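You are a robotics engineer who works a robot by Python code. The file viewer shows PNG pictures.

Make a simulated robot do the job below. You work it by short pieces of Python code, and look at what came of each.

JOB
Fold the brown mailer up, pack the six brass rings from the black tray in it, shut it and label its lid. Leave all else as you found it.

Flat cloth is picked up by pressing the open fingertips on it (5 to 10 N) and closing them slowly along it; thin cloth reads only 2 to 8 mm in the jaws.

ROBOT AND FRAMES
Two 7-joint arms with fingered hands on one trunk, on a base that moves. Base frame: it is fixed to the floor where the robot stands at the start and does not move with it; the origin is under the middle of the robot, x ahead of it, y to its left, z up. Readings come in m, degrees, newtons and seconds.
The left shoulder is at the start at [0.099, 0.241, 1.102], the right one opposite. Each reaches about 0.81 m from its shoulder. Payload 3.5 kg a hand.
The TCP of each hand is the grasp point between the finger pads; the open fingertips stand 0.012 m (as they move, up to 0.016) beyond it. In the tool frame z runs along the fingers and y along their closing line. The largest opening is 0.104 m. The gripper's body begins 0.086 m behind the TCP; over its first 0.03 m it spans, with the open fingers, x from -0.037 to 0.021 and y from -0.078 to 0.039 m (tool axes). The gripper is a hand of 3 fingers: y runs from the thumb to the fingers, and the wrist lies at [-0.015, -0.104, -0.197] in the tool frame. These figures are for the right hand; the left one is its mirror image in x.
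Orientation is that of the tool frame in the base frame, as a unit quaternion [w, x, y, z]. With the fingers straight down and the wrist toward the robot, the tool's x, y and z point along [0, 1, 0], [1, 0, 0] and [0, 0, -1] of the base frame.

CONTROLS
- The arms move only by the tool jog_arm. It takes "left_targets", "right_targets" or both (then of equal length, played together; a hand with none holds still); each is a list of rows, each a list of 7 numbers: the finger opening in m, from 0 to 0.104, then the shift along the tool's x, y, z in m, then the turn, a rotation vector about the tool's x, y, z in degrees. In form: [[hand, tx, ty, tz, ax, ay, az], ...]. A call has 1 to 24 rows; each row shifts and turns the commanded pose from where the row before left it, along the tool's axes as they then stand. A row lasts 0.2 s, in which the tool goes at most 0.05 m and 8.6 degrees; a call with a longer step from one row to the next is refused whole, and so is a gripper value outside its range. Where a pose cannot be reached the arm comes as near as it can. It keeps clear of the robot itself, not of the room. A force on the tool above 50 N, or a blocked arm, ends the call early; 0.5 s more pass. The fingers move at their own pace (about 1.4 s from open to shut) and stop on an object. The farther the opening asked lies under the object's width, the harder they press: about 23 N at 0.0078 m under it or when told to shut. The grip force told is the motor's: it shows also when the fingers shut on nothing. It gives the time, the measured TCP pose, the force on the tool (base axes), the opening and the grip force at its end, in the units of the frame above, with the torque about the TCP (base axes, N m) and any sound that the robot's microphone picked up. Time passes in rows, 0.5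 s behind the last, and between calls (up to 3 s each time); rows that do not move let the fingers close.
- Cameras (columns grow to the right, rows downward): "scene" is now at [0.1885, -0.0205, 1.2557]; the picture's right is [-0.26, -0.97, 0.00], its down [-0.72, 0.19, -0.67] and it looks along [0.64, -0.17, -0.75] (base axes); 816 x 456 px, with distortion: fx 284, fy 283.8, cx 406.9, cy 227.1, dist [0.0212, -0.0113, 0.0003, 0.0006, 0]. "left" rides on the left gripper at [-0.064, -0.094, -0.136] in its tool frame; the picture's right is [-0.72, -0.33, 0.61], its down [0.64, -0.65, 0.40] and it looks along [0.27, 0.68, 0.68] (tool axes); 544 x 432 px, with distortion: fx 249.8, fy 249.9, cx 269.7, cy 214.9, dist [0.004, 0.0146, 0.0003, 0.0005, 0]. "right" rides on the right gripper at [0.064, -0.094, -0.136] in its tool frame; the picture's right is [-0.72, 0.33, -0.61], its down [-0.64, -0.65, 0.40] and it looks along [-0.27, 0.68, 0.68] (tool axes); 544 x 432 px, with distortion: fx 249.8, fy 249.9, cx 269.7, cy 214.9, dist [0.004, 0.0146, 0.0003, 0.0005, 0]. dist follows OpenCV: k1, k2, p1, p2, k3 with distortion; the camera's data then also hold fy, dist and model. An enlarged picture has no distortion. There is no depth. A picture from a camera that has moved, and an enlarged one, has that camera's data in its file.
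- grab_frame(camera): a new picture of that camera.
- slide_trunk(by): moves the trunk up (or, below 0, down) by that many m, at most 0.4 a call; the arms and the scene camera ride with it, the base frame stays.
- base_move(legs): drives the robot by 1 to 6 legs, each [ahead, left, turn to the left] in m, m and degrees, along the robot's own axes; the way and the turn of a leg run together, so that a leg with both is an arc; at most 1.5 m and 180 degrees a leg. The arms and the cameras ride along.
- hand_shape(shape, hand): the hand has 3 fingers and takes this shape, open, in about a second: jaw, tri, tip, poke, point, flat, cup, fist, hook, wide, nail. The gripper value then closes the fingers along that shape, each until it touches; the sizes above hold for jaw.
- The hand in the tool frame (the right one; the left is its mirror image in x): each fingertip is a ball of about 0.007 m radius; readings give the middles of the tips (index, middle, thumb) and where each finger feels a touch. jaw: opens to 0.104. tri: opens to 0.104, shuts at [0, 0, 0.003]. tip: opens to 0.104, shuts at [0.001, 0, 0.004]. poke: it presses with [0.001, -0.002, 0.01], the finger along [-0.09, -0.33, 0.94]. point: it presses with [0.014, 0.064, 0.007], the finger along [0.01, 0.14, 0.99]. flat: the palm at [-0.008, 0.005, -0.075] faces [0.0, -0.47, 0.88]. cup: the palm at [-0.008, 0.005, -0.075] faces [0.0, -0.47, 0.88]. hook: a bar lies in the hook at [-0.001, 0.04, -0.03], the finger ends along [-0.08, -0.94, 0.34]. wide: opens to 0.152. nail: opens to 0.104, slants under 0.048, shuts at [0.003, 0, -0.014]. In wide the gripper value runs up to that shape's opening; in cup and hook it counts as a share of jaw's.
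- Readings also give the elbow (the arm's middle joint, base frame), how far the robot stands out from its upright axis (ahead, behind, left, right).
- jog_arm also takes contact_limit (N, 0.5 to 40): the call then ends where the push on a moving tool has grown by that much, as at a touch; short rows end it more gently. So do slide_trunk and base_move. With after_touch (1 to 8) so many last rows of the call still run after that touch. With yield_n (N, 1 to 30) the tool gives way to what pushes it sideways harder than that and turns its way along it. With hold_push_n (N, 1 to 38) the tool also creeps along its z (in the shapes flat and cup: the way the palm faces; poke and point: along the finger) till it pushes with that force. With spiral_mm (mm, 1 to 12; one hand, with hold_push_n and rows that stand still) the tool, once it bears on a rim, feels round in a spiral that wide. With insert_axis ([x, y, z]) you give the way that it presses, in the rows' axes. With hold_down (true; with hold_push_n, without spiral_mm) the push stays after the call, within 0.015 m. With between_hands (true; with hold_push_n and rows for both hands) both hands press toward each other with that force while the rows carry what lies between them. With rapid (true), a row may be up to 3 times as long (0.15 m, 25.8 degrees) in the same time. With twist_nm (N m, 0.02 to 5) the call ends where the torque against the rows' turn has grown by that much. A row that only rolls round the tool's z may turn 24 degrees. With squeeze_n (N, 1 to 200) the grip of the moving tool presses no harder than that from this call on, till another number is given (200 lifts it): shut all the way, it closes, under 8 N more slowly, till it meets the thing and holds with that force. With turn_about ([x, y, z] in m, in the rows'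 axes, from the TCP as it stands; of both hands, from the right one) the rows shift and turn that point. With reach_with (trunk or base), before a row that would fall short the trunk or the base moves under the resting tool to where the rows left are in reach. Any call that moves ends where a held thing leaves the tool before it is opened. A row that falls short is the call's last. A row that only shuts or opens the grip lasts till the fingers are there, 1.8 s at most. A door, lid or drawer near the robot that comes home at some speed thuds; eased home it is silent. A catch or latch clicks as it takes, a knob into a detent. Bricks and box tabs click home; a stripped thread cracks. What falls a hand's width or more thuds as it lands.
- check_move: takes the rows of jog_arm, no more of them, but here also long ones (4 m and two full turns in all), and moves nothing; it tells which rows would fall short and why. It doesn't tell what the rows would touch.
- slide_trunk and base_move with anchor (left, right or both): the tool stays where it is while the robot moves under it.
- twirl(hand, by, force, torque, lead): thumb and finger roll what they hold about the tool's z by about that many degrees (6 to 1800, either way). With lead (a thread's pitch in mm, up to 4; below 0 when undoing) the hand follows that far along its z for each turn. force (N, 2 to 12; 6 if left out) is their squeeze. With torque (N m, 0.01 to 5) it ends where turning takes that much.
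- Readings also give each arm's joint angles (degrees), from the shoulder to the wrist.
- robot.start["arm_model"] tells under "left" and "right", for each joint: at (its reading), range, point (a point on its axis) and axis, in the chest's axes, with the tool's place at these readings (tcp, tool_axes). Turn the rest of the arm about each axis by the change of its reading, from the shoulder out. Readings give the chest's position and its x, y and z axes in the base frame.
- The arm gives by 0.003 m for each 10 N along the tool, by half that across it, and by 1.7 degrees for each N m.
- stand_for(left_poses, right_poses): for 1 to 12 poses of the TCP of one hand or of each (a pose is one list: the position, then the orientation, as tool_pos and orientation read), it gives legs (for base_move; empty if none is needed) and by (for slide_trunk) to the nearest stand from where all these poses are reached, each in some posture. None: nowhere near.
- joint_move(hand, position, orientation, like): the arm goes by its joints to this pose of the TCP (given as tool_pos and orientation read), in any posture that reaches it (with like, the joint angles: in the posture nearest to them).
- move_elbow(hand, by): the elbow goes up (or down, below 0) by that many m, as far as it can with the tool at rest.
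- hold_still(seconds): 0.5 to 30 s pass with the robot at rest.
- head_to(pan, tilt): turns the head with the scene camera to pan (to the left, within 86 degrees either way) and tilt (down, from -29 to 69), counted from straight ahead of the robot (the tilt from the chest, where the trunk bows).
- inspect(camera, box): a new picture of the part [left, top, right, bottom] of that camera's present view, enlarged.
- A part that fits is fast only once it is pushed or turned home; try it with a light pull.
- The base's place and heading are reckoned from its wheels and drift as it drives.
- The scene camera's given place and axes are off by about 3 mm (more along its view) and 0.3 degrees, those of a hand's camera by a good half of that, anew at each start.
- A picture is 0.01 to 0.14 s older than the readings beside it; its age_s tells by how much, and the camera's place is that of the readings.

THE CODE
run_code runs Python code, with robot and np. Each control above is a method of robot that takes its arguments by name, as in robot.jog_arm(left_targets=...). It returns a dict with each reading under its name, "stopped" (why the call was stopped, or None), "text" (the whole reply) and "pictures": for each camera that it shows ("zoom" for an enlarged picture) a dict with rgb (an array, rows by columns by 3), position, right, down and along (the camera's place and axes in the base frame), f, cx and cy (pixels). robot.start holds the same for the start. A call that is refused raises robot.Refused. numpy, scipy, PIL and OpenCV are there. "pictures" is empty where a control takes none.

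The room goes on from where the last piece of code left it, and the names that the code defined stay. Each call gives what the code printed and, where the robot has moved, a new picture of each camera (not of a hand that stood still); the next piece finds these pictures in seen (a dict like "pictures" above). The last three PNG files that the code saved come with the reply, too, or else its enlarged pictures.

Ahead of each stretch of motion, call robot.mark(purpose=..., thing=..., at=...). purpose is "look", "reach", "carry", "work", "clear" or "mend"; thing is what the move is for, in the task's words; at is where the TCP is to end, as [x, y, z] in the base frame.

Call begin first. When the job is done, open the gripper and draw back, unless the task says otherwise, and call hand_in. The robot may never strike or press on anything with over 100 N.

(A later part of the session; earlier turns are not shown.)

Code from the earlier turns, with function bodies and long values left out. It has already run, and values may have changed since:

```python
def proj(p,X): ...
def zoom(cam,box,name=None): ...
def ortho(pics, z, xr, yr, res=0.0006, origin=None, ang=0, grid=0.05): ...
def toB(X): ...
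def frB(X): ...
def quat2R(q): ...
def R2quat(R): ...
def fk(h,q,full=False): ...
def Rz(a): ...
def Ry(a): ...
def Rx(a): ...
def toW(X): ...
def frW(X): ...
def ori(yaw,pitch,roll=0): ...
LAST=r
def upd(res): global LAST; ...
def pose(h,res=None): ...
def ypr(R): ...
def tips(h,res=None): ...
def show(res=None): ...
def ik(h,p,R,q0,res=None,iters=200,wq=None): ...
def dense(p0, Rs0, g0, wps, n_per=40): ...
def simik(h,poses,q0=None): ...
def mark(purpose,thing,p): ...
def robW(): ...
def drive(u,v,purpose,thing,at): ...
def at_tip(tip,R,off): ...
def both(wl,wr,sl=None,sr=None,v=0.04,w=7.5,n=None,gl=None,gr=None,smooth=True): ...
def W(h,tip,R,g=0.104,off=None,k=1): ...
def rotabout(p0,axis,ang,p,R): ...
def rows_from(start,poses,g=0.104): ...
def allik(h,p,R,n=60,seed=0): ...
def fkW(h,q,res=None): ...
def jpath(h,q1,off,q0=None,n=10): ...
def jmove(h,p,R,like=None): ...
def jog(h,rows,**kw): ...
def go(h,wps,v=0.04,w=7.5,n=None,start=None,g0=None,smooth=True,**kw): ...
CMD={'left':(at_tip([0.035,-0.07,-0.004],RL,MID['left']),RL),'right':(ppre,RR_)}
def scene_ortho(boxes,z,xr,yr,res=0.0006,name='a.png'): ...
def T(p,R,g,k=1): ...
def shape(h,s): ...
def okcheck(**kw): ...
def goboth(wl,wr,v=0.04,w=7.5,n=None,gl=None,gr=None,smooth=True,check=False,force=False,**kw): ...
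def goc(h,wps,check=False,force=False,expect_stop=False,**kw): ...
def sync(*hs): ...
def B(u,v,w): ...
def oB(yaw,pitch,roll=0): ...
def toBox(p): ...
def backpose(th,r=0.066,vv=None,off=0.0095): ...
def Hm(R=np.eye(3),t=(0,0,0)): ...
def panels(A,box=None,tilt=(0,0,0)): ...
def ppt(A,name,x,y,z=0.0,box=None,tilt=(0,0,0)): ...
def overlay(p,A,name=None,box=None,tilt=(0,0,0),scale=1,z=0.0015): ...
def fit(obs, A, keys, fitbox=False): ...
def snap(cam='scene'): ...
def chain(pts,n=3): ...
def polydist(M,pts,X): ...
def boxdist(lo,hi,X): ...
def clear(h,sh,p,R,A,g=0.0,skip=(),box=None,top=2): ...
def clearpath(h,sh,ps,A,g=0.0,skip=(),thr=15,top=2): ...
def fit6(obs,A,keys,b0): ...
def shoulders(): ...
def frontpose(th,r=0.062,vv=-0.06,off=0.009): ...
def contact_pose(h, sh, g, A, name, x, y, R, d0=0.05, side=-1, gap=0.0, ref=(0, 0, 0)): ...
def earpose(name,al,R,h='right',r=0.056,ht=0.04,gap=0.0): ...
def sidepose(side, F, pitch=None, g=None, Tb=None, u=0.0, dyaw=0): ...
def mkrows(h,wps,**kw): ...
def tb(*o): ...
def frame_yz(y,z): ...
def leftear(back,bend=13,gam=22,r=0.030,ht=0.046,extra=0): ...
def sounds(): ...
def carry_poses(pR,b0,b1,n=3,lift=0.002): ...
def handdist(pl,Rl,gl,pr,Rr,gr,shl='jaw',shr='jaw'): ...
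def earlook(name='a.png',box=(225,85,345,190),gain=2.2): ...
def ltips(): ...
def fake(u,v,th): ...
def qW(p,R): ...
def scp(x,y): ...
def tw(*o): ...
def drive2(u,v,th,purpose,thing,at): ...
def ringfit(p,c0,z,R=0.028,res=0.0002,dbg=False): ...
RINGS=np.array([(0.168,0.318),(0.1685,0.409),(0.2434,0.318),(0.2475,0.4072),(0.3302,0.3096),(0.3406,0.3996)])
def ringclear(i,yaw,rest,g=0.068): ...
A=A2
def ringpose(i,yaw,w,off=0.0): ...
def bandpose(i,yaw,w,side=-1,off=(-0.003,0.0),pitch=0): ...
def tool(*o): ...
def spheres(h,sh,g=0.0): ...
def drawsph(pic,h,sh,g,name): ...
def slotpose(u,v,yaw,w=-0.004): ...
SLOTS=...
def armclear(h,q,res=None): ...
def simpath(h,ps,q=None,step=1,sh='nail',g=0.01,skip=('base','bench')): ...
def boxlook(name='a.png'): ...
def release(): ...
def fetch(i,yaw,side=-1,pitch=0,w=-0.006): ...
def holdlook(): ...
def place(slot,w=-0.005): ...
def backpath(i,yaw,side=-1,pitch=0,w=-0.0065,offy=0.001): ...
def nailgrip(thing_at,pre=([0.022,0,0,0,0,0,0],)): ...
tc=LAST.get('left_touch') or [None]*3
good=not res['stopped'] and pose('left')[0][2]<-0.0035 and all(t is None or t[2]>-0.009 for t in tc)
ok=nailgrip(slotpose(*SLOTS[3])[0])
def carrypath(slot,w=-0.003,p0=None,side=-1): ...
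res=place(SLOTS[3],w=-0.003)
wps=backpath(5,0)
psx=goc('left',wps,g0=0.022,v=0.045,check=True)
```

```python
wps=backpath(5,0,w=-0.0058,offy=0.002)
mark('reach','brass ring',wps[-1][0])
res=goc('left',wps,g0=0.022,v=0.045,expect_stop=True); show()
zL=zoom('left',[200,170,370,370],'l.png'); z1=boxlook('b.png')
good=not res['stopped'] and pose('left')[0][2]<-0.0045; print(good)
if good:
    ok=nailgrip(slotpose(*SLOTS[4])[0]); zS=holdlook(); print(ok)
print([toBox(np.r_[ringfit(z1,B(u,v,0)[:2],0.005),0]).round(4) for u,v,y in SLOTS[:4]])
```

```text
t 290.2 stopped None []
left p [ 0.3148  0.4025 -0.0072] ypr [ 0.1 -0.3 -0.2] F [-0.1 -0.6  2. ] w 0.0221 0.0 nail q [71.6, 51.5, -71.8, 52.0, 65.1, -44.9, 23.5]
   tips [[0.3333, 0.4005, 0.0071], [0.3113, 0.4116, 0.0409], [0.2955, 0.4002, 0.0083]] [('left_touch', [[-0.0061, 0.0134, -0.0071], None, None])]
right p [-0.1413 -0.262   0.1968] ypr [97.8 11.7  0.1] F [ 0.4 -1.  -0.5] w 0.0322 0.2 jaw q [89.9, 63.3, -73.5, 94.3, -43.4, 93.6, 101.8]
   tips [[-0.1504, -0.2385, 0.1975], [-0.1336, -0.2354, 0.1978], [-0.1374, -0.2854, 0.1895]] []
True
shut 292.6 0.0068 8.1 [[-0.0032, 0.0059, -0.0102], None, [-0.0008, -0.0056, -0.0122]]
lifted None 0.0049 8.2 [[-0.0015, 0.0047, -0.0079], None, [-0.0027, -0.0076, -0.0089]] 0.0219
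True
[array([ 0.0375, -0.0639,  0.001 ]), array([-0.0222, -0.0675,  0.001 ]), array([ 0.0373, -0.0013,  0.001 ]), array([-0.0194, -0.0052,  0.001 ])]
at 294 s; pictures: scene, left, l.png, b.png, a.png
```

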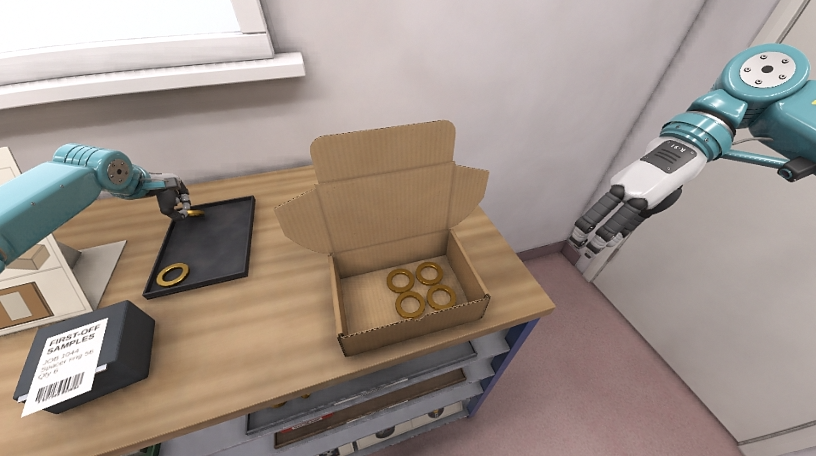

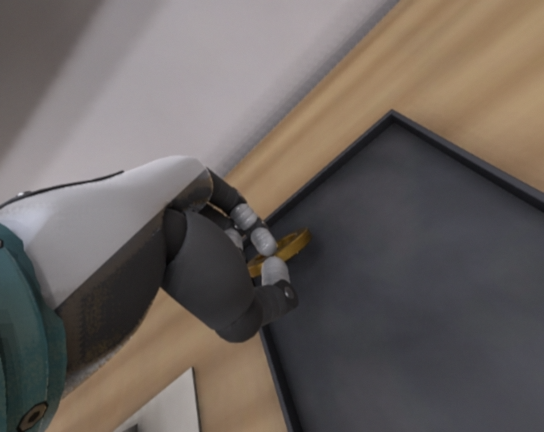

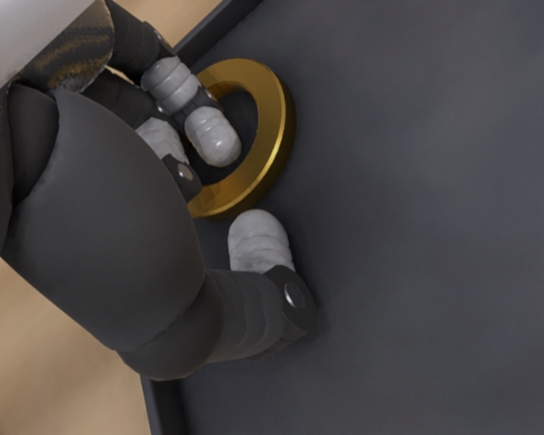

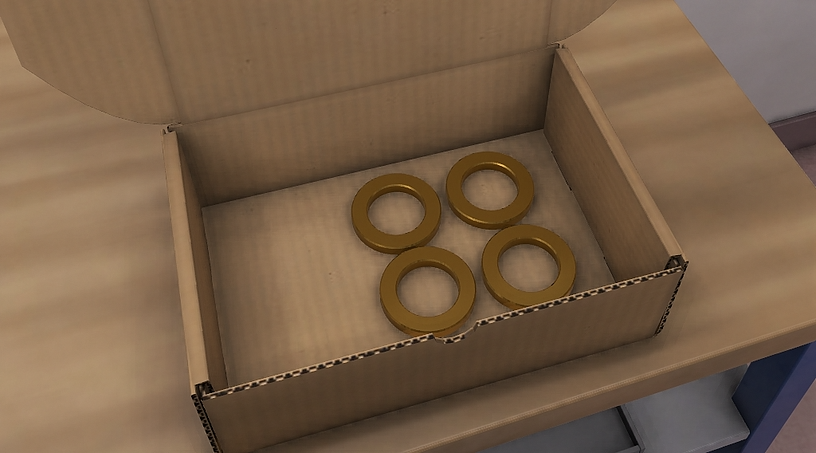

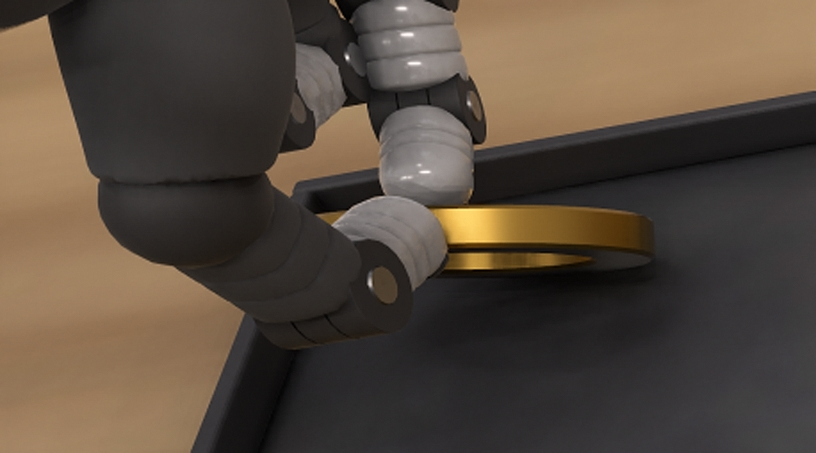

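```python
SLOTS[4]=(0.031,0.059,-24)
p0,R=CMD['left']
res=goc('left',[T(p0+[-0.012,-0.008,0.04],ori(-6,0),0)],n=4,g0=0,expect_stop=True); show(); zS=holdlook(); zL=zoom('left',[200,170,370,370],'l.png')
wps=carrypath(SLOTS[4],w=-0.0035); psx=goc('left',wps,g0=0,v=0.036,check=True); simpath('left',psx,step=2);
```

```text
t 295.5 stopped None []
left p [0.3075 0.3939 0.0715] ypr [-5.8  0.  -0.2] F [-0.6  0.1 -0.4] w 0.0042 7.5 nail q [77.5, 56.8, -68.4, 61.4, 68.0, -54.5, 17.6]
   tips [[0.3169, 0.3892, 0.0847], [0.305, 0.4029, 0.1305], [0.2951, 0.3917, 0.0867]] [('left_touch', [[-0.0021, 0.0034, -0.0082], None, [-0.0032, -0.0073, -0.0092]])]
right p [-0.1409 -0.2619  0.1965] ypr [97.8 11.7  0.2] F [ 0.7 -0.1  0.3] w 0.0322 0.0 jaw q [89.9, 63.2, -73.5, 94.3, -43.4, 93.6, 101.8]
   tips [[-0.1499, -0.2384, 0.1972], [-0.1331, -0.2353, 0.1975], [-0.137, -0.2853, 0.1892]] []
21 rows True
0 [0.277 0.381 0.084] [ 76.  63. -68.  74.  70. -56.  18.] 0.0 [-0.08  0.52  0.28] [(41, 'board'), (140, 'dispenser')] [(71, 'board', 'wrist')]
2 [0.214 0.351 0.105] [ 75.  72. -67.  92.  75. -57.  15.] 0.0 [-0.12  0.55  0.29] [(61, 'board'), (154, 'dispenser')] [(82, 'board', 'wrist')]
4 [0.152 0.317 0.115] [ 74.  78. -67. 108.  77. -57.  15.] 0.0 [-0.14  0.57  0.3 ] [(96, 'board'), (166, 'dispenser')] [(89, 'dispenser', 'thumb')]
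6 [0.078 0.281 0.122] [ 73.  83. -67. 125.  76. -57.  21.] 0.0 [-0.16  0.58  0.31] [(146, 'board'), (179, 'dispenser')] [(86, 'dL', 'idx')]
8 [0.013 0.239 0.126] [ 74.  83. -67. 138.  73. -59.  28.] 0.0 [-0.16  0.58  0.31] [(181, 'dispenser'), (185, 'board')] [(38, 'dL', 'idx')]
10 [-0.02   0.19   0.128] [ 75.  74. -67. 142.  70. -64.  32.] 0.0 [-0.13  0.56  0.3 ] [(160, 'dispenser'), (174, 'dL')] [(41, 'dL', 'mid')]
12 [-0.027  0.115  0.126] [ 77.  53. -70. 141.  55. -82.  58.] 0.0 [-0.05  0.47  0.27] [(127, 'board'), (128, 'dispenser')] [(41, 'dL', 'mid')]
14 [-0.016  0.058  0.107] [ 77.  36. -75. 133.  45. -93.  73.] 0.0 [-0.03  0.39  0.25] [(108, 'dispenser'), (119, 'dL')] [(24, 'lid', 'mid')]
16 [-0.004  0.047  0.051] [ 72.  33. -81. 126.  34. -92.  79.] 0.0 [-0.03  0.38  0.22] [(79, 'dispenser'), (94, 'dL')] [(10, 'lid', 'idx')]
18 [-0.004  0.047  0.011] [ 68.  33. -84. 124.  28. -87.  79.] 0.0 [-0.04  0.38  0.2 ] [(61, 'dispenser'), (84, 'sL')] [(9, 'back', 'idx')]
20 [-0.008  0.049 -0.004] [ 66.  34. -86. 123.  26. -86.  80.] 0.0 [-0.04  0.38  0.19] [(53, 'dispenser'), (68, 'sL')] [(13, 'back', 'idx')]
at 296 s; pictures: scene, left, a.png, l.png
```

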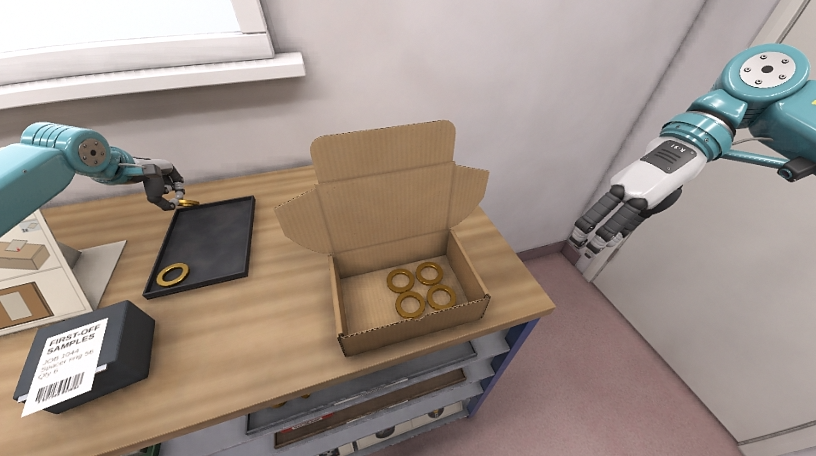

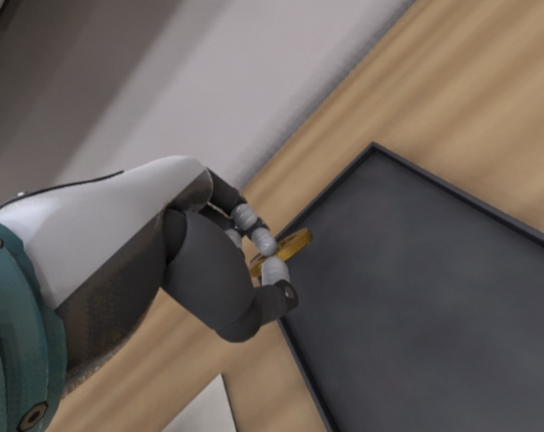

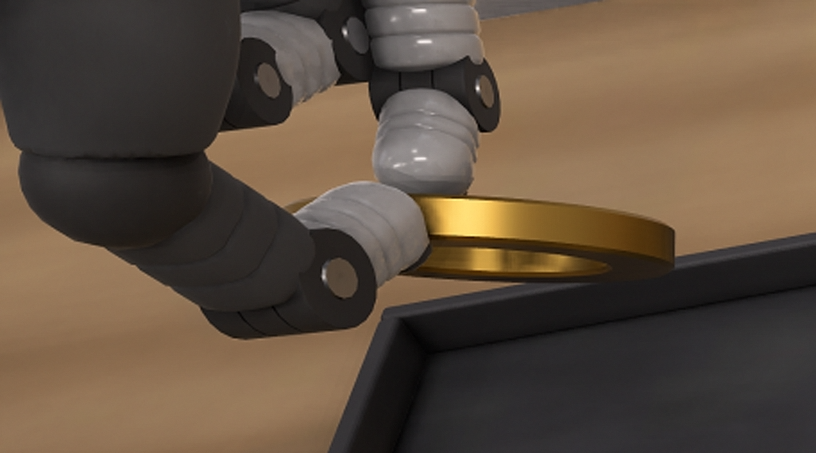

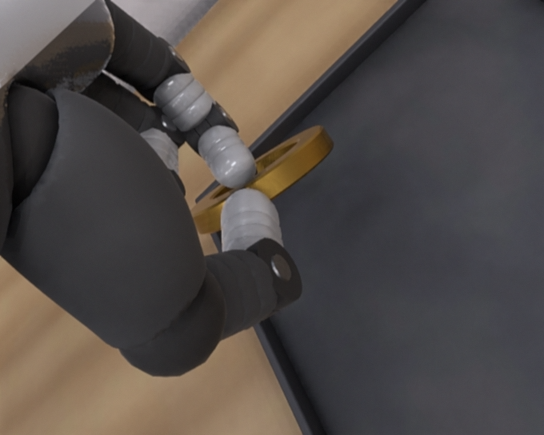

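```python
res=place(SLOTS[4],w=-0.0035); zL=zoom('left',[180,150,390,370],'l.png'); z1=boxlook('a.png')
wps=backpath(1,-40,side=1,pitch=-2,offy=-0.004); psx=goc('left',wps,g0=0.022,v=0.045,check=True); simpath('left',psx,step=2,g=0.022);
```

```text
t 300.2 stopped None []
left p [-0.0066  0.0491 -0.0056] ypr [-25.9   0.3   0.2] F [ 0.3 -0.9  0. ] w 0.0056 8.5 nail q [66.8, 33.5, -87.1, 123.0, 25.4, -85.7, 80.8]
   tips [[-0.0023, 0.0421, 0.0107], [-0.0063, 0.0582, 0.0534], [-0.0198, 0.0526, 0.0081]] [('left_touch', [[-0.003, 0.0014, -0.0111], None, [-0.0023, -0.0065, -0.0122]])]
right p [-0.1412 -0.262   0.1963] ypr [97.7 11.6  0.1] F [ 0.1 -0.6  0.2] w 0.0322 0.0 jaw q [89.9, 63.3, -73.5, 94.3, -43.4, 93.6, 101.8]
   tips [[-0.1502, -0.2384, 0.197], [-0.1333, -0.2354, 0.1973], [-0.1373, -0.2854, 0.1891]] []
18 rows True
0 [-0.008  0.049  0.027] [ 70.  34. -84. 126.  31. -89.  80.] 0.0 [-0.04  0.38  0.21] [(70, 'dispenser'), (94, 'dL')] [(9, 'back', 'idx')]
2 [-0.01   0.051  0.094] [ 77.  35. -78. 130.  42. -93.  76.] 0.0 [-0.03  0.38  0.24] [(104, 'dispenser'), (109, 'dL')] [(14, 'lid', 'idx')]
4 [-0.024  0.075  0.114] [ 79.  43. -75. 136.  50. -85.  63.] 0.0 [-0.03  0.43  0.26] [(120, 'dispenser'), (126, 'tuck')] [(36, 'lid', 'mid')]
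6 [-0.024  0.136  0.114] [ 77.  61. -72. 140.  60. -69.  43.] 0.0 [-0.08  0.51  0.28] [(137, 'dispenser'), (141, 'board')] [(42, 'dL', 'mid')]
8 [-0.011  0.218  0.11 ] [ 74.  81. -71. 138.  75. -55.  17.] 0.0 [-0.15  0.58  0.31] [(172, 'dispenser'), (175, 'dL')] [(43, 'dL', 'idx')]
10 [0.043 0.28  0.101] [ 73.  88. -72. 127.  84. -49.   4.] 0.0 [-0.18  0.59  0.32] [(151, 'board'), (171, 'dispenser')] [(67, 'dL', 'idx')]
12 [0.107 0.333 0.085] [ 72.  86. -73. 111.  91. -47.  -8.] 0.0 [-0.17  0.59  0.31] [(88, 'board'), (154, 'dispenser')] [(33, 'dispenser', 'thumb')]
14 [0.174 0.385 0.046] [ 70.  78. -74.  90.  96. -46. -20.] 0.0 [-0.14  0.57  0.29] [(26, 'board'), (123, 'dispenser')] [(25, 'board', 'wrist')]
16 [0.19  0.394 0.009] [ 67.  74. -75.  82.  97. -43. -21.] 0.0 [-0.13  0.56  0.28] [(16, 'board'), (92, 'dispenser')] [(20, 'board', 'wrist')]
17 [ 0.191  0.394 -0.007] [ 66.  73. -76.  81.  97. -41. -23.] 0.0 [-0.13  0.55  0.27] [(16, 'board'), (79, 'dispenser')] [(20, 'board', 'wrist')]
at 300 s; pictures: scene, left, l.png, a.png
```

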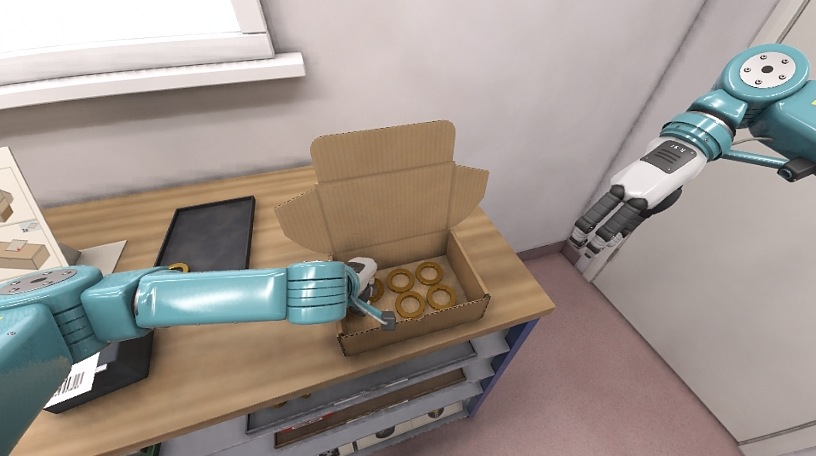

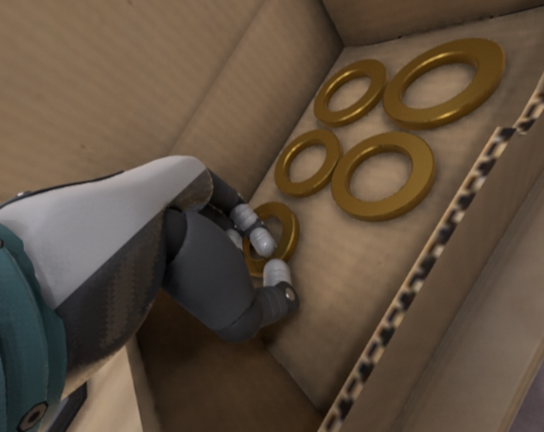

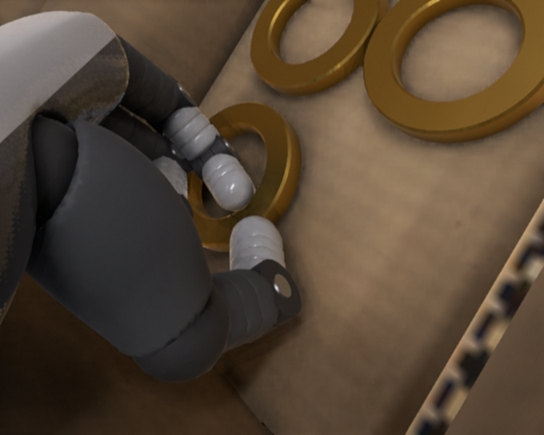

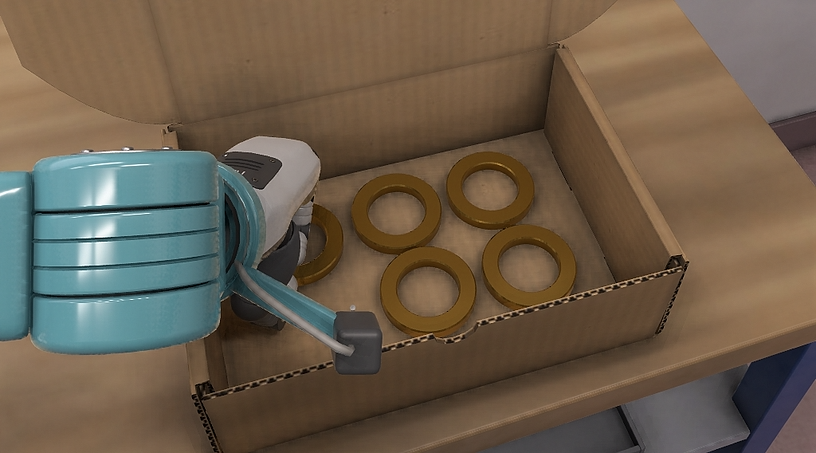

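```python
wps=backpath(1,-30,side=1,pitch=-1.5,w=-0.0055,offy=-0.0035)
psx=goc('left',wps,g0=0.022,v=0.045,check=True); simpath('left',psx[-8:],step=2,g=0.022)
mark('clear','brass ring',wps[1][0]); release()
mark('reach','brass ring',wps[-1][0])
res=goc('left',wps,g0=0.022,v=0.045,expect_stop=True); show()
zL=zoom('left',[200,170,370,390],'l.png'); z1=boxlook('b.png'); zS=holdlook()
print([toBox(np.r_[ringfit(z1,B(u,v,0)[:2],0.005),0]).round(4) for u,v,y in SLOTS[:5]])
```

```text
18 rows True
0 [0.044 0.282 0.1  ] [ 81.  88. -80. 128.  81. -49.   8.] 0.0 [-0.18  0.59  0.32] [(154, 'board'), (171, 'dispenser')] [(70, 'dL', 'idx')]
2 [0.108 0.336 0.084] [ 80.  87. -81. 113.  86. -46.   0.] 0.0 [-0.18  0.59  0.32] [(94, 'board'), (154, 'dispenser')] [(33, 'dispenser', 'thumb')]
4 [0.176 0.389 0.047] [ 77.  80. -83.  93.  89. -43.  -5.] 0.0 [-0.15  0.57  0.3 ] [(34, 'board'), (122, 'dispenser')] [(32, 'board', 'wrist')]
6 [0.192 0.398 0.01 ] [ 74.  76. -85.  87.  87. -38.  -3.] 0.0 [-0.13  0.56  0.29] [(27, 'board'), (91, 'dispenser')] [(27, 'board', 'wrist')]
7 [ 0.193  0.398 -0.006] [ 73.  75. -86.  85.  88. -36.  -3.] 0.0 [-0.13  0.56  0.29] [(26, 'board'), (77, 'dispenser')] [(27, 'board', 'wrist')]
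t 305.5 stopped None []
left p [ 0.1927  0.3993 -0.0065] ypr [-30.1  -1.4   0.3] F [-0.7  0.7  2.2] w 0.0225 0.0 nail q [66.0, 75.0, -76.9, 85.3, 85.6, -37.7, -3.5]
   tips [[0.2075, 0.3879, 0.0075], [0.1952, 0.4085, 0.04], [0.175, 0.4063, 0.0084]] [('left_touch', [[-0.0061, 0.0182, -0.007], None, None])]
right p [-0.141  -0.262   0.1966] ypr [97.7 11.7  0.2] F [ 0.1 -0.2  0.2] w 0.0322 0.1 jaw q [90.0, 63.3, -73.5, 94.3, -43.4, 93.6, 101.9]
   tips [[-0.15, -0.2384, 0.1973], [-0.1331, -0.2354, 0.1976], [-0.1371, -0.2854, 0.1893]] []
[array([ 0.0371, -0.0641,  0.001 ]), array([-0.0214, -0.0673,  0.001 ]), array([ 0.0371, -0.0015,  0.001 ]), array([-0.0198, -0.0052,  0.001 ]), array([0.032, 0.06 , 0.001])]
at 305 s; pictures: scene, left, l.png, b.png, a.png
```

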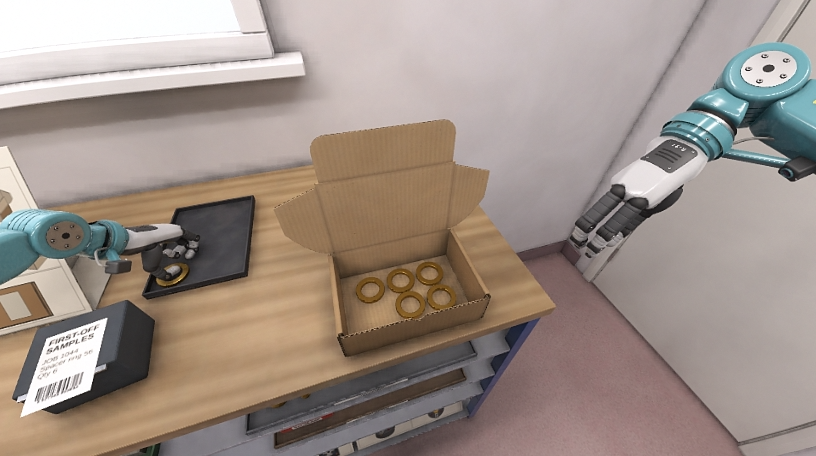

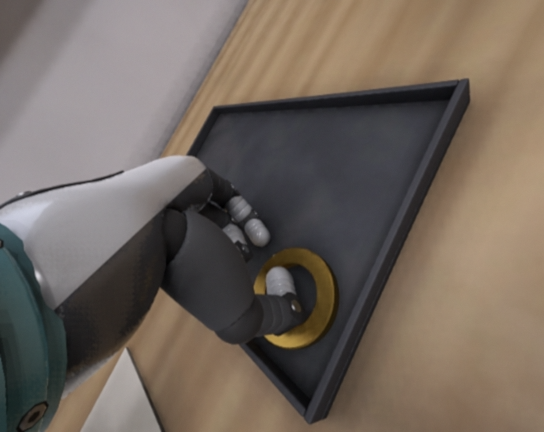

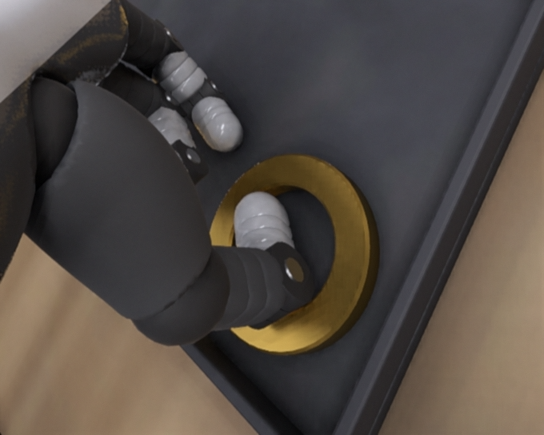

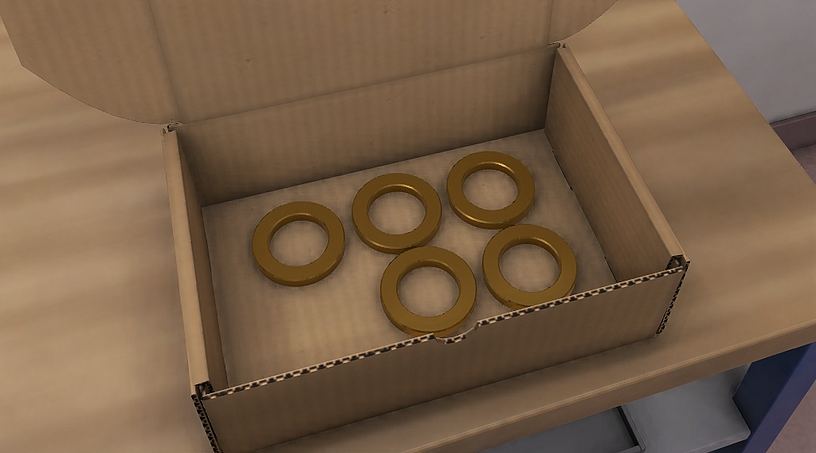

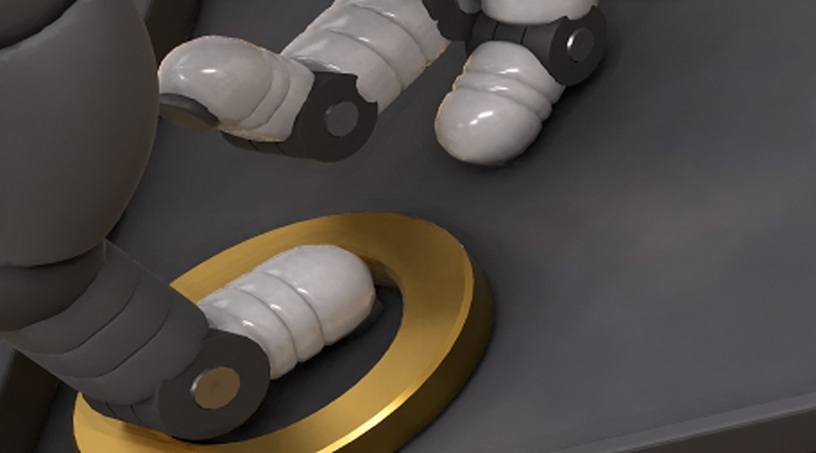

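```python
SLOTS[5]=(-0.027,0.058,-45)
res=jog('left',[[0.022,0,0,0,0,0,0]]+[[0,0,0,0,0,0,0]]*5,squeeze_n=8,hold_push_n=3); sync('left'); CMD['left']=(CMD['left'][0]-[0,0,0.001],CMD['left'][1])
print('shut',LAST['left_gripper_width'],LAST['left_finger_force'],LAST.get('left_touch'))
if LAST['left_finger_force']>4:
    mark('carry','brass ring',B(-0.012,0.042,-0.003))
    p0,R=CMD['left']; res=goc('left',[T(p0+[-0.002,-0.004,0.056],R,0)],n=7,g0=0,expect_stop=True); show(); print(LAST['left_fingertips'])
zL=zoom('left',[200,170,370,390],'l.png'); zS=holdlook()
```

```text
shut 0.0055 8.0 [[0.0003, 0.0031, -0.0091], None, [-0.0006, -0.0079, -0.0115]]
t 309.6 stopped stopped in row 5 (left hand): the held thing left the tool; the commanded pose is now the measured one []
left p [0.1916 0.3968 0.0215] ypr [-30.3  -1.6   0.1] F [ 0.6 -0.6 -0.4] w 0.0001 0.1 nail q [67.9, 76.8, -74.9, 88.3, 84.9, -41.8, -1.9]
   tips [[0.1933, 0.3906, 0.0352], [0.1939, 0.4063, 0.0696], [0.183, 0.3978, 0.0364]] []
right p [-0.1409 -0.2618  0.1965] ypr [97.7 11.7  0.2] F [-0.6  0.1  0.6] w 0.0322 0.1 jaw q [90.0, 63.3, -73.5, 94.3, -43.4, 93.6, 101.9]
   tips [[-0.1499, -0.2383, 0.1972], [-0.1331, -0.2352, 0.1975], [-0.137, -0.2853, 0.1892]] []
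[[-0.0045, 0.0042, -0.0138], [0.0095, -0.0042, -0.048], [-0.0034, -0.0084, -0.0147]]
at 310 s; pictures: scene, left, l.png, a.png
```

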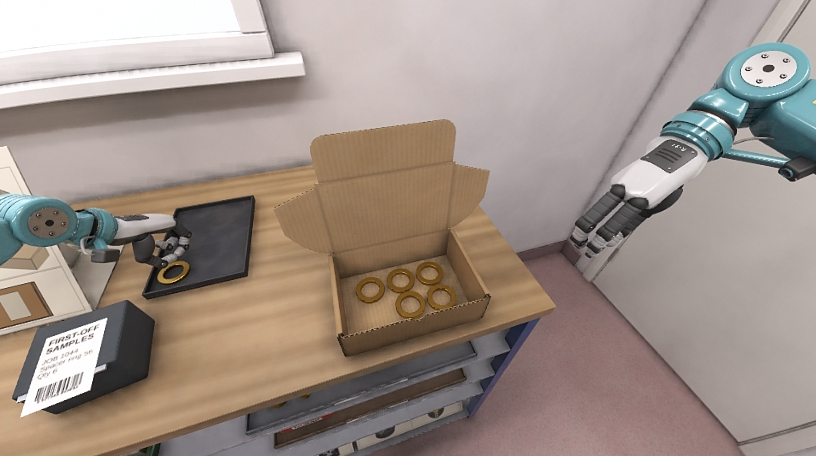

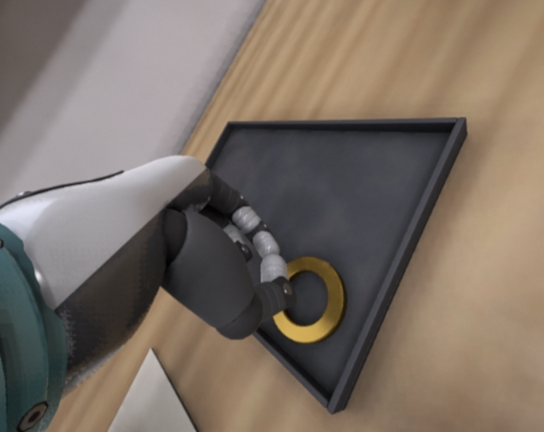

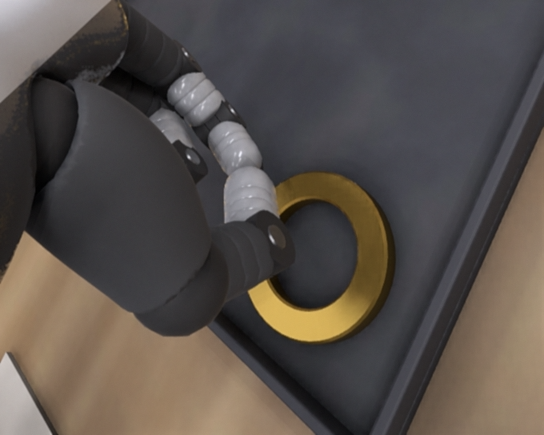

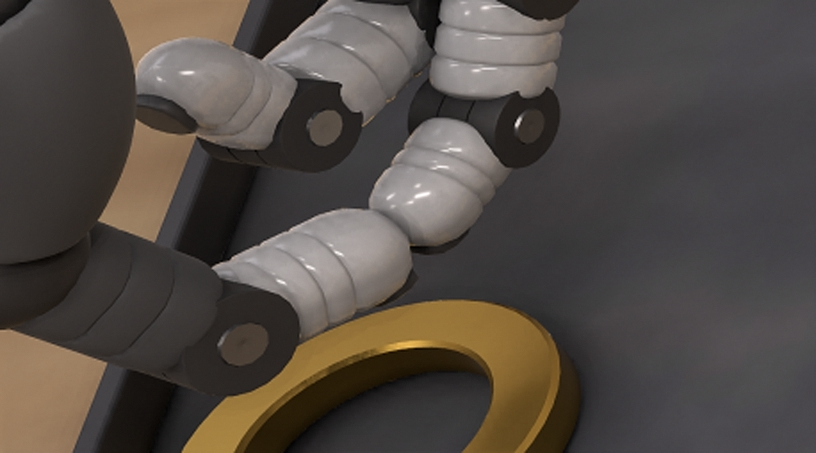

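```python
r=ringfit(zL,RINGS[1],0.0065); ps=snap('scene'); c=proj(ps,frW(np.array([[0.17,0.41,0.0]])))[0]; zT=zoom('scene',[int(c[0]-40),int(c[1]-25),int(c[0]+40),int(c[1]+25)])
rs=ringfit(zT,RINGS[1],0.006); print(r,rs,RINGS[1])
RINGS[1]=rs-[0,0.0028]
p,R=bandpose(1,70,-0.0058,off=(-0.003,0.0015)); p0,R0_=CMD['left']
wps=[T([0.18,0.39,0.034],ori(15,0),0.022),T(p+[0,0,0.026],R,0.022),T(p,R,0.022,3)]
psx=goc('left',wps,g0=0.022,w=8.2,check=True); simpath('left',psx,step=3,g=0.022);
```

```text
[0.1715 0.4084] [0.1729 0.4112] [0.1685 0.409 ]
15 rows True
0 [0.19  0.395 0.025] [ 68.  78. -76.  93.  75. -43.  14.] 0.0 [-0.14  0.57  0.29] [(41, 'board'), (102, 'dispenser')] [(43, 'board', 'wrist')]
3 [0.184 0.392 0.033] [ 68.  78. -75. 102.  52. -55.  55.] 0.0 [-0.14  0.57  0.29] [(81, 'board'), (104, 'dispenser')] [(52, 'dispenser', 'thumb')]
6 [0.177 0.389 0.034] [ 68.  73. -74. 106.  42. -74.  82.] 0.0 [-0.12  0.55  0.28] [(107, 'board'), (107, 'dispenser')] [(57, 'dispenser', 'thumb')]
9 [0.167 0.387 0.029] [ 69.  66. -74. 103.  41. -92. 103.] 0.0 [-0.1   0.53  0.26] [(107, 'dispenser'), (117, 'board')] [(70, 'dispenser', 'thumb')]
12 [0.162 0.386 0.02 ] [  69.   58.  -72.   95.   44. -105.  120.] 0.0 [-0.08  0.5   0.25] [(96, 'dL'), (98, 'dispenser')] [(78, 'dispenser', 'wrist')]
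14 [ 0.162  0.386 -0.006] [  66.   57.  -73.   93.   42. -102.  121.] 0.0 [-0.08  0.49  0.24] [(80, 'dispenser'), (95, 'dL')] [(63, 'dispenser', 'wrist')]
at 310 s; pictures: scene, 591_zoom.png
```

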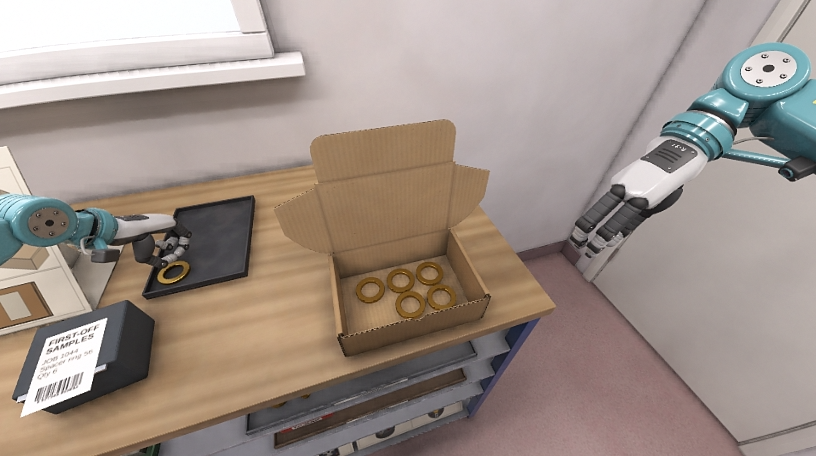

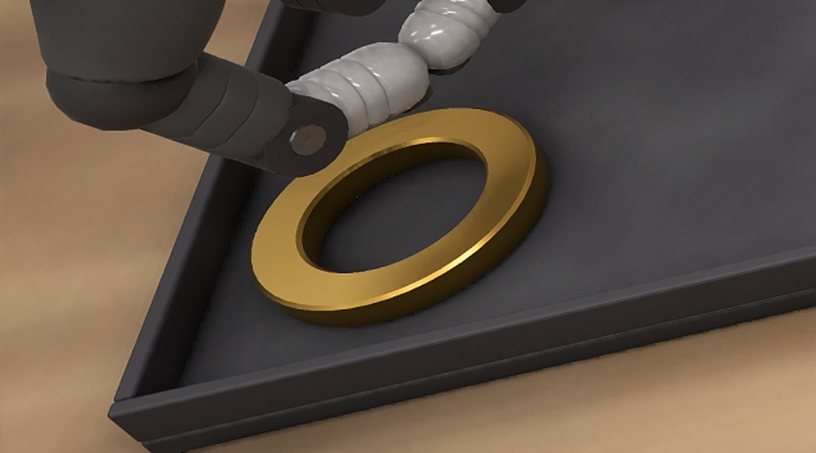

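```python
p,R=bandpose(1,62,-0.0055,off=(-0.003,0.0015))
wps=[T([0.18,0.39,0.034],ori(15,0),0.022),T(p+[0,0,0.026],R,0.022),T(p,R,0.022,3)]
mark('mend','brass ring',p)
res=goc('left',wps,g0=0.022,w=8.2,expect_stop=True); show(); zL=zoom('left',[200,170,370,390],'l.png')
good=not res['stopped'] and pose('left')[0][2]<-0.0045; print(good)
if good:
    ok=nailgrip(B(0.003,-0.013,0.003)); zS=holdlook(); print(ok); zL=zoom('left',[200,170,370,390],'b.png')
```

```text
t 312.9 stopped None []
left p [ 0.159   0.3892 -0.0053] ypr [62.3  0.2 -0.3] F [0.1 0.3 0.1] w 0.0209 0.0 nail q [64.3, 60.1, -72.6, 97.2, 39.8, -97.9, 116.1]
   tips [[0.1689, 0.4035, 0.0073], [0.1487, 0.3898, 0.0412], [0.1518, 0.3719, 0.0094]] [('left_touch', [[-0.0067, 0.0139, -0.0057], None, None])]
right p [-0.1411 -0.262   0.1966] ypr [97.7 11.7  0.2] F [ 0.2 -1.8 -0.1] w 0.0322 0.2 jaw q [89.8, 63.2, -73.6, 94.3, -43.5, 93.5, 101.8]
   tips [[-0.1501, -0.2384, 0.1973], [-0.1332, -0.2354, 0.1976], [-0.1372, -0.2854, 0.1893]] []
True
shut 315.4 0.0056 8.8 [[-0.0027, 0.0064, -0.009], None, [-0.0038, -0.0074, -0.0143]]
lifted None 0.0044 7.5 [[-0.003, 0.0032, -0.0105], None, [-0.0022, -0.0057, -0.0095]] 0.0203
True
at 317 s; pictures: scene, left, l.png, a.png, b.png
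```

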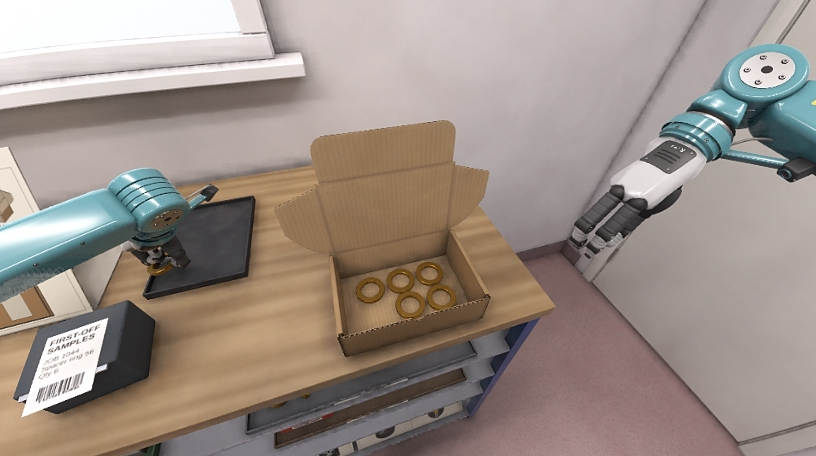

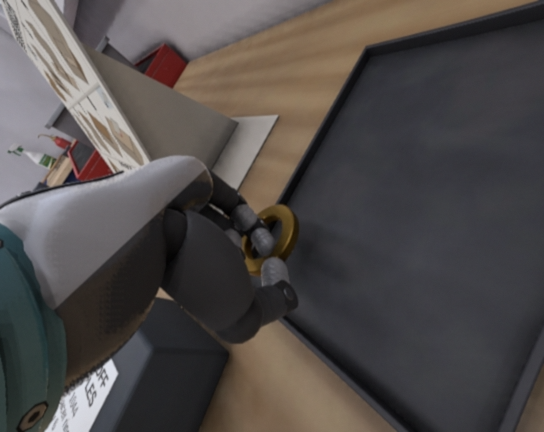

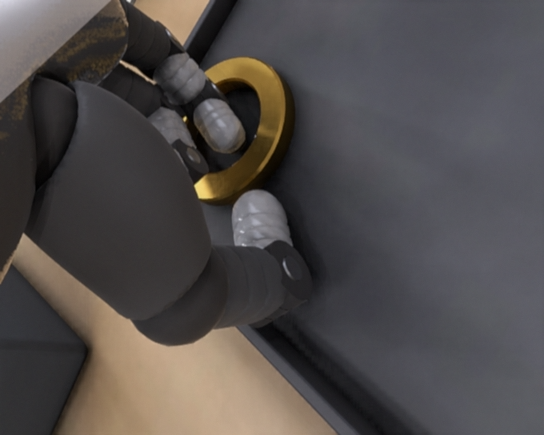

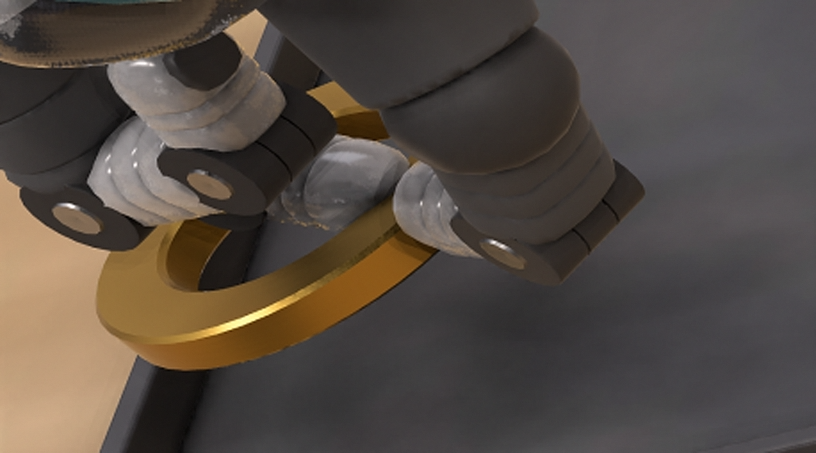

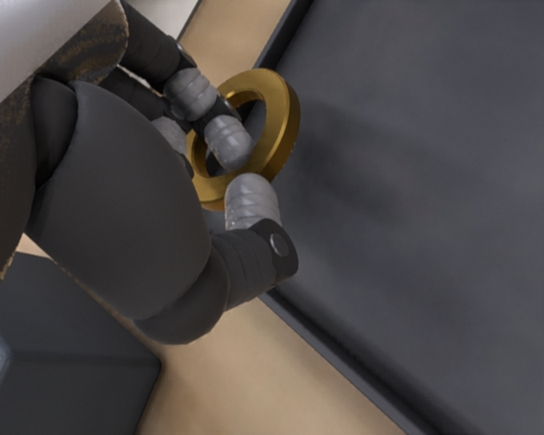

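```python
def lastpath(yaw,pitch,slot=(-0.027,0.059)):
    R=oB(yaw,pitch); p=B(slot[0],slot[1],0.0065)-R@np.array([-0.003,0.021,-0.0085]); p0=CMD['left'][0]
    top=p.copy(); top[2]=0.095
    return [T([0.125,0.345,0.10],ori(58,0),0),T([0.0,0.25,0.125],ori(52,-3),0),T([-0.045,0.13,0.125],ori(54,pitch*0.7),0),T(top,R,0),T(p+[0,0,0.028],R,0,1.3),T(p,R,0,3.5)]
for yaw,pitch in [(64,-8),(62,-12),(66,-12)]:
    wps=lastpath(yaw,pitch); print('---',yaw,pitch); psx=goc('left',wps,g0=0,v=0.036,check=True); q=simpath('left',psx,step=3,g=0.006)
    print(clear('left','nail',wps[-1][0],wps[-1][1],A,0.022,top=5))
```

```text
--- 64 -8
19 rows True
0 [0.149 0.375 0.066] [  70.   62.  -69.  105.   44. -108.  113.] 0.0 [-0.09  0.51  0.26] [(101, 'dL'), (122, 'dispenser')] [(77, 'dispenser', 'thumb')]
3 [0.087 0.316 0.113] [  89.   61.  -84.  121.   58. -115.  126.] 0.0 [-0.07  0.51  0.31] [(100, 'dL'), (118, 'tuck')] [(53, 'dL', 'cam')]
6 [0.    0.25  0.125] [ 104.   51.  -99.  135.   76. -115.  150.] 0.0 [-0.04  0.46  0.35] [(121, 'board'), (127, 'tuck')] [(64, 'tuck', 'cam')]
9 [-0.04   0.151  0.125] [ 104.   29.  -97.  128.   87. -115.  168.] 0.0 [-0.01  0.35  0.36] [(118, 'tuck'), (139, 'lid')] [(61, 'dL', 'idx')]
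12 [-0.059  0.033  0.106] [ 122.    1. -116.  105.  106.  -90.  172.] 0.0 [-0.05  0.21  0.44] [(115, 'tuck'), (142, 'lid')] [(51, 't1L', 'idx')]
15 [-0.061  0.021  0.033] [ 123.  -12. -132.  100.  112.  -71.  172.] 0.0 [-0.08  0.16  0.44] [(110, 'tuck'), (119, 'front')] [(16, 'front', 'thumb')]
18 [-0.061  0.021  0.   ] [ 121.  -16. -138.   98.  113.  -65.  172.] 0.0 [-0.09  0.14  0.42] [(86, 'front'), (109, 'tuck')] [(12, 'front', 'thumb')]
[(5, 'base', 'idx'), (9, 'bench', 'idx'), (10, 'front', 'thumb'), (12, 't1L', 'mid'), (12, 't2L', 'mid')]
--- 62 -12
19 rows True
0 [0.149 0.375 0.066] [  70.   62.  -69.  105.   44. -108.  113.] 0.0 [-0.09  0.51  0.26] [(101, 'dL'), (122, 'dispenser')] [(77, 'dispenser', 'thumb')]
3 [0.088 0.317 0.113] [  89.   61.  -84.  121.   58. -115.  126.] 0.0 [-0.07  0.51  0.31] [(100, 'dL'), (118, 'tuck')] [(53, 'dL', 'cam')]
6 [0.    0.251 0.125] [ 104.   52.  -99.  135.   76. -115.  150.] 0.0 [-0.04  0.46  0.35] [(121, 'board'), (127, 'tuck')] [(64, 'tuck', 'cam')]
9 [-0.04   0.152  0.125] [ 103.   31.  -95.  128.   87. -114.  167.] 0.0 [-0.01  0.36  0.35] [(118, 'tuck'), (139, 'lid')] [(60, 'dL', 'idx')]
12 [-0.06   0.034  0.107] [  96.   10.  -91.  107.   86. -115.  172.] 0.003 [-0.01  0.25  0.32] [(79, 'tuck'), (101, 'lid')] [(48, 't1L', 'idx')]
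15 [-0.062  0.021  0.034] [  83.    8.  -91.  103.   73. -115.  172.] 0.0 [-0.02  0.24  0.25] [(64, 'dL'), (75, 'tuck')] [(15, 't1L', 'mid')]
18 [-0.062  0.021  0.002] [  80.    8.  -94.  101.   69. -112.  171.] 0.0 [-0.03  0.24  0.24] [(60, 'dL'), (76, 'lid')] [(7, 't1L', 'mid')]
[(5, 'base', 'idx'), (7, 't1L', 'mid'), (7, 't2L', 'mid'), (9, 'bench', 'idx'), (10, 'front', 'thumb')]
--- 66 -12
19 rows True
0 [0.149 0.375 0.066] [  70.   62.  -69.  105.   44. -108.  113.] 0.0 [-0.09  0.51  0.26] [(101, 'dL'), (122, 'dispenser')] [(77, 'dispenser', 'thumb')]
3 [0.087 0.316 0.113] [  89.   61.  -84.  121.   58. -115.  126.] 0.0 [-0.07  0.51  0.31] [(100, 'dL'), (118, 'tuck')] [(53, 'dL', 'cam')]
6 [0.    0.25  0.125] [ 104.   51.  -99.  135.   76. -115.  150.] 0.0 [-0.04  0.46  0.35] [(121, 'board'), (127, 'tuck')] [(64, 'tuck', 'cam')]
9 [-0.04   0.152  0.125] [ 103.   31.  -95.  128.   87. -114.  167.] 0.0 [-0.01  0.36  0.35] [(118, 'tuck'), (139, 'lid')] [(60, 'dL', 'idx')]
12 [-0.059  0.034  0.107] [ 122.    4. -116.  107.  107.  -87.  172.] 0.0 [-0.05  0.23  0.45] [(110, 'tuck'), (137, 'lid')] [(48, 't1L', 'idx')]
15 [-0.06   0.02   0.034] [ 124.  -10. -133.  102.  113.  -67.  172.] 0.0 [-0.07  0.17  0.45] [(105, 'tuck'), (111, 'lid')] [(16, 't1L', 'mid')]
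18 [-0.06   0.02   0.002] [ 122.  -14. -139.   99.  115.  -61.  172.] 0.0 [-0.08  0.15  0.43] [(93, 'front'), (105, 'tuck')] [(7, 't1L', 'mid')]
[(5, 'base', 'idx'), (7, 't1L', 'mid'), (7, 't2L', 'mid'), (9, 'bench', 'idx'), (12, 'efL', 'mid')]
at 317 s; pictures: scene
```

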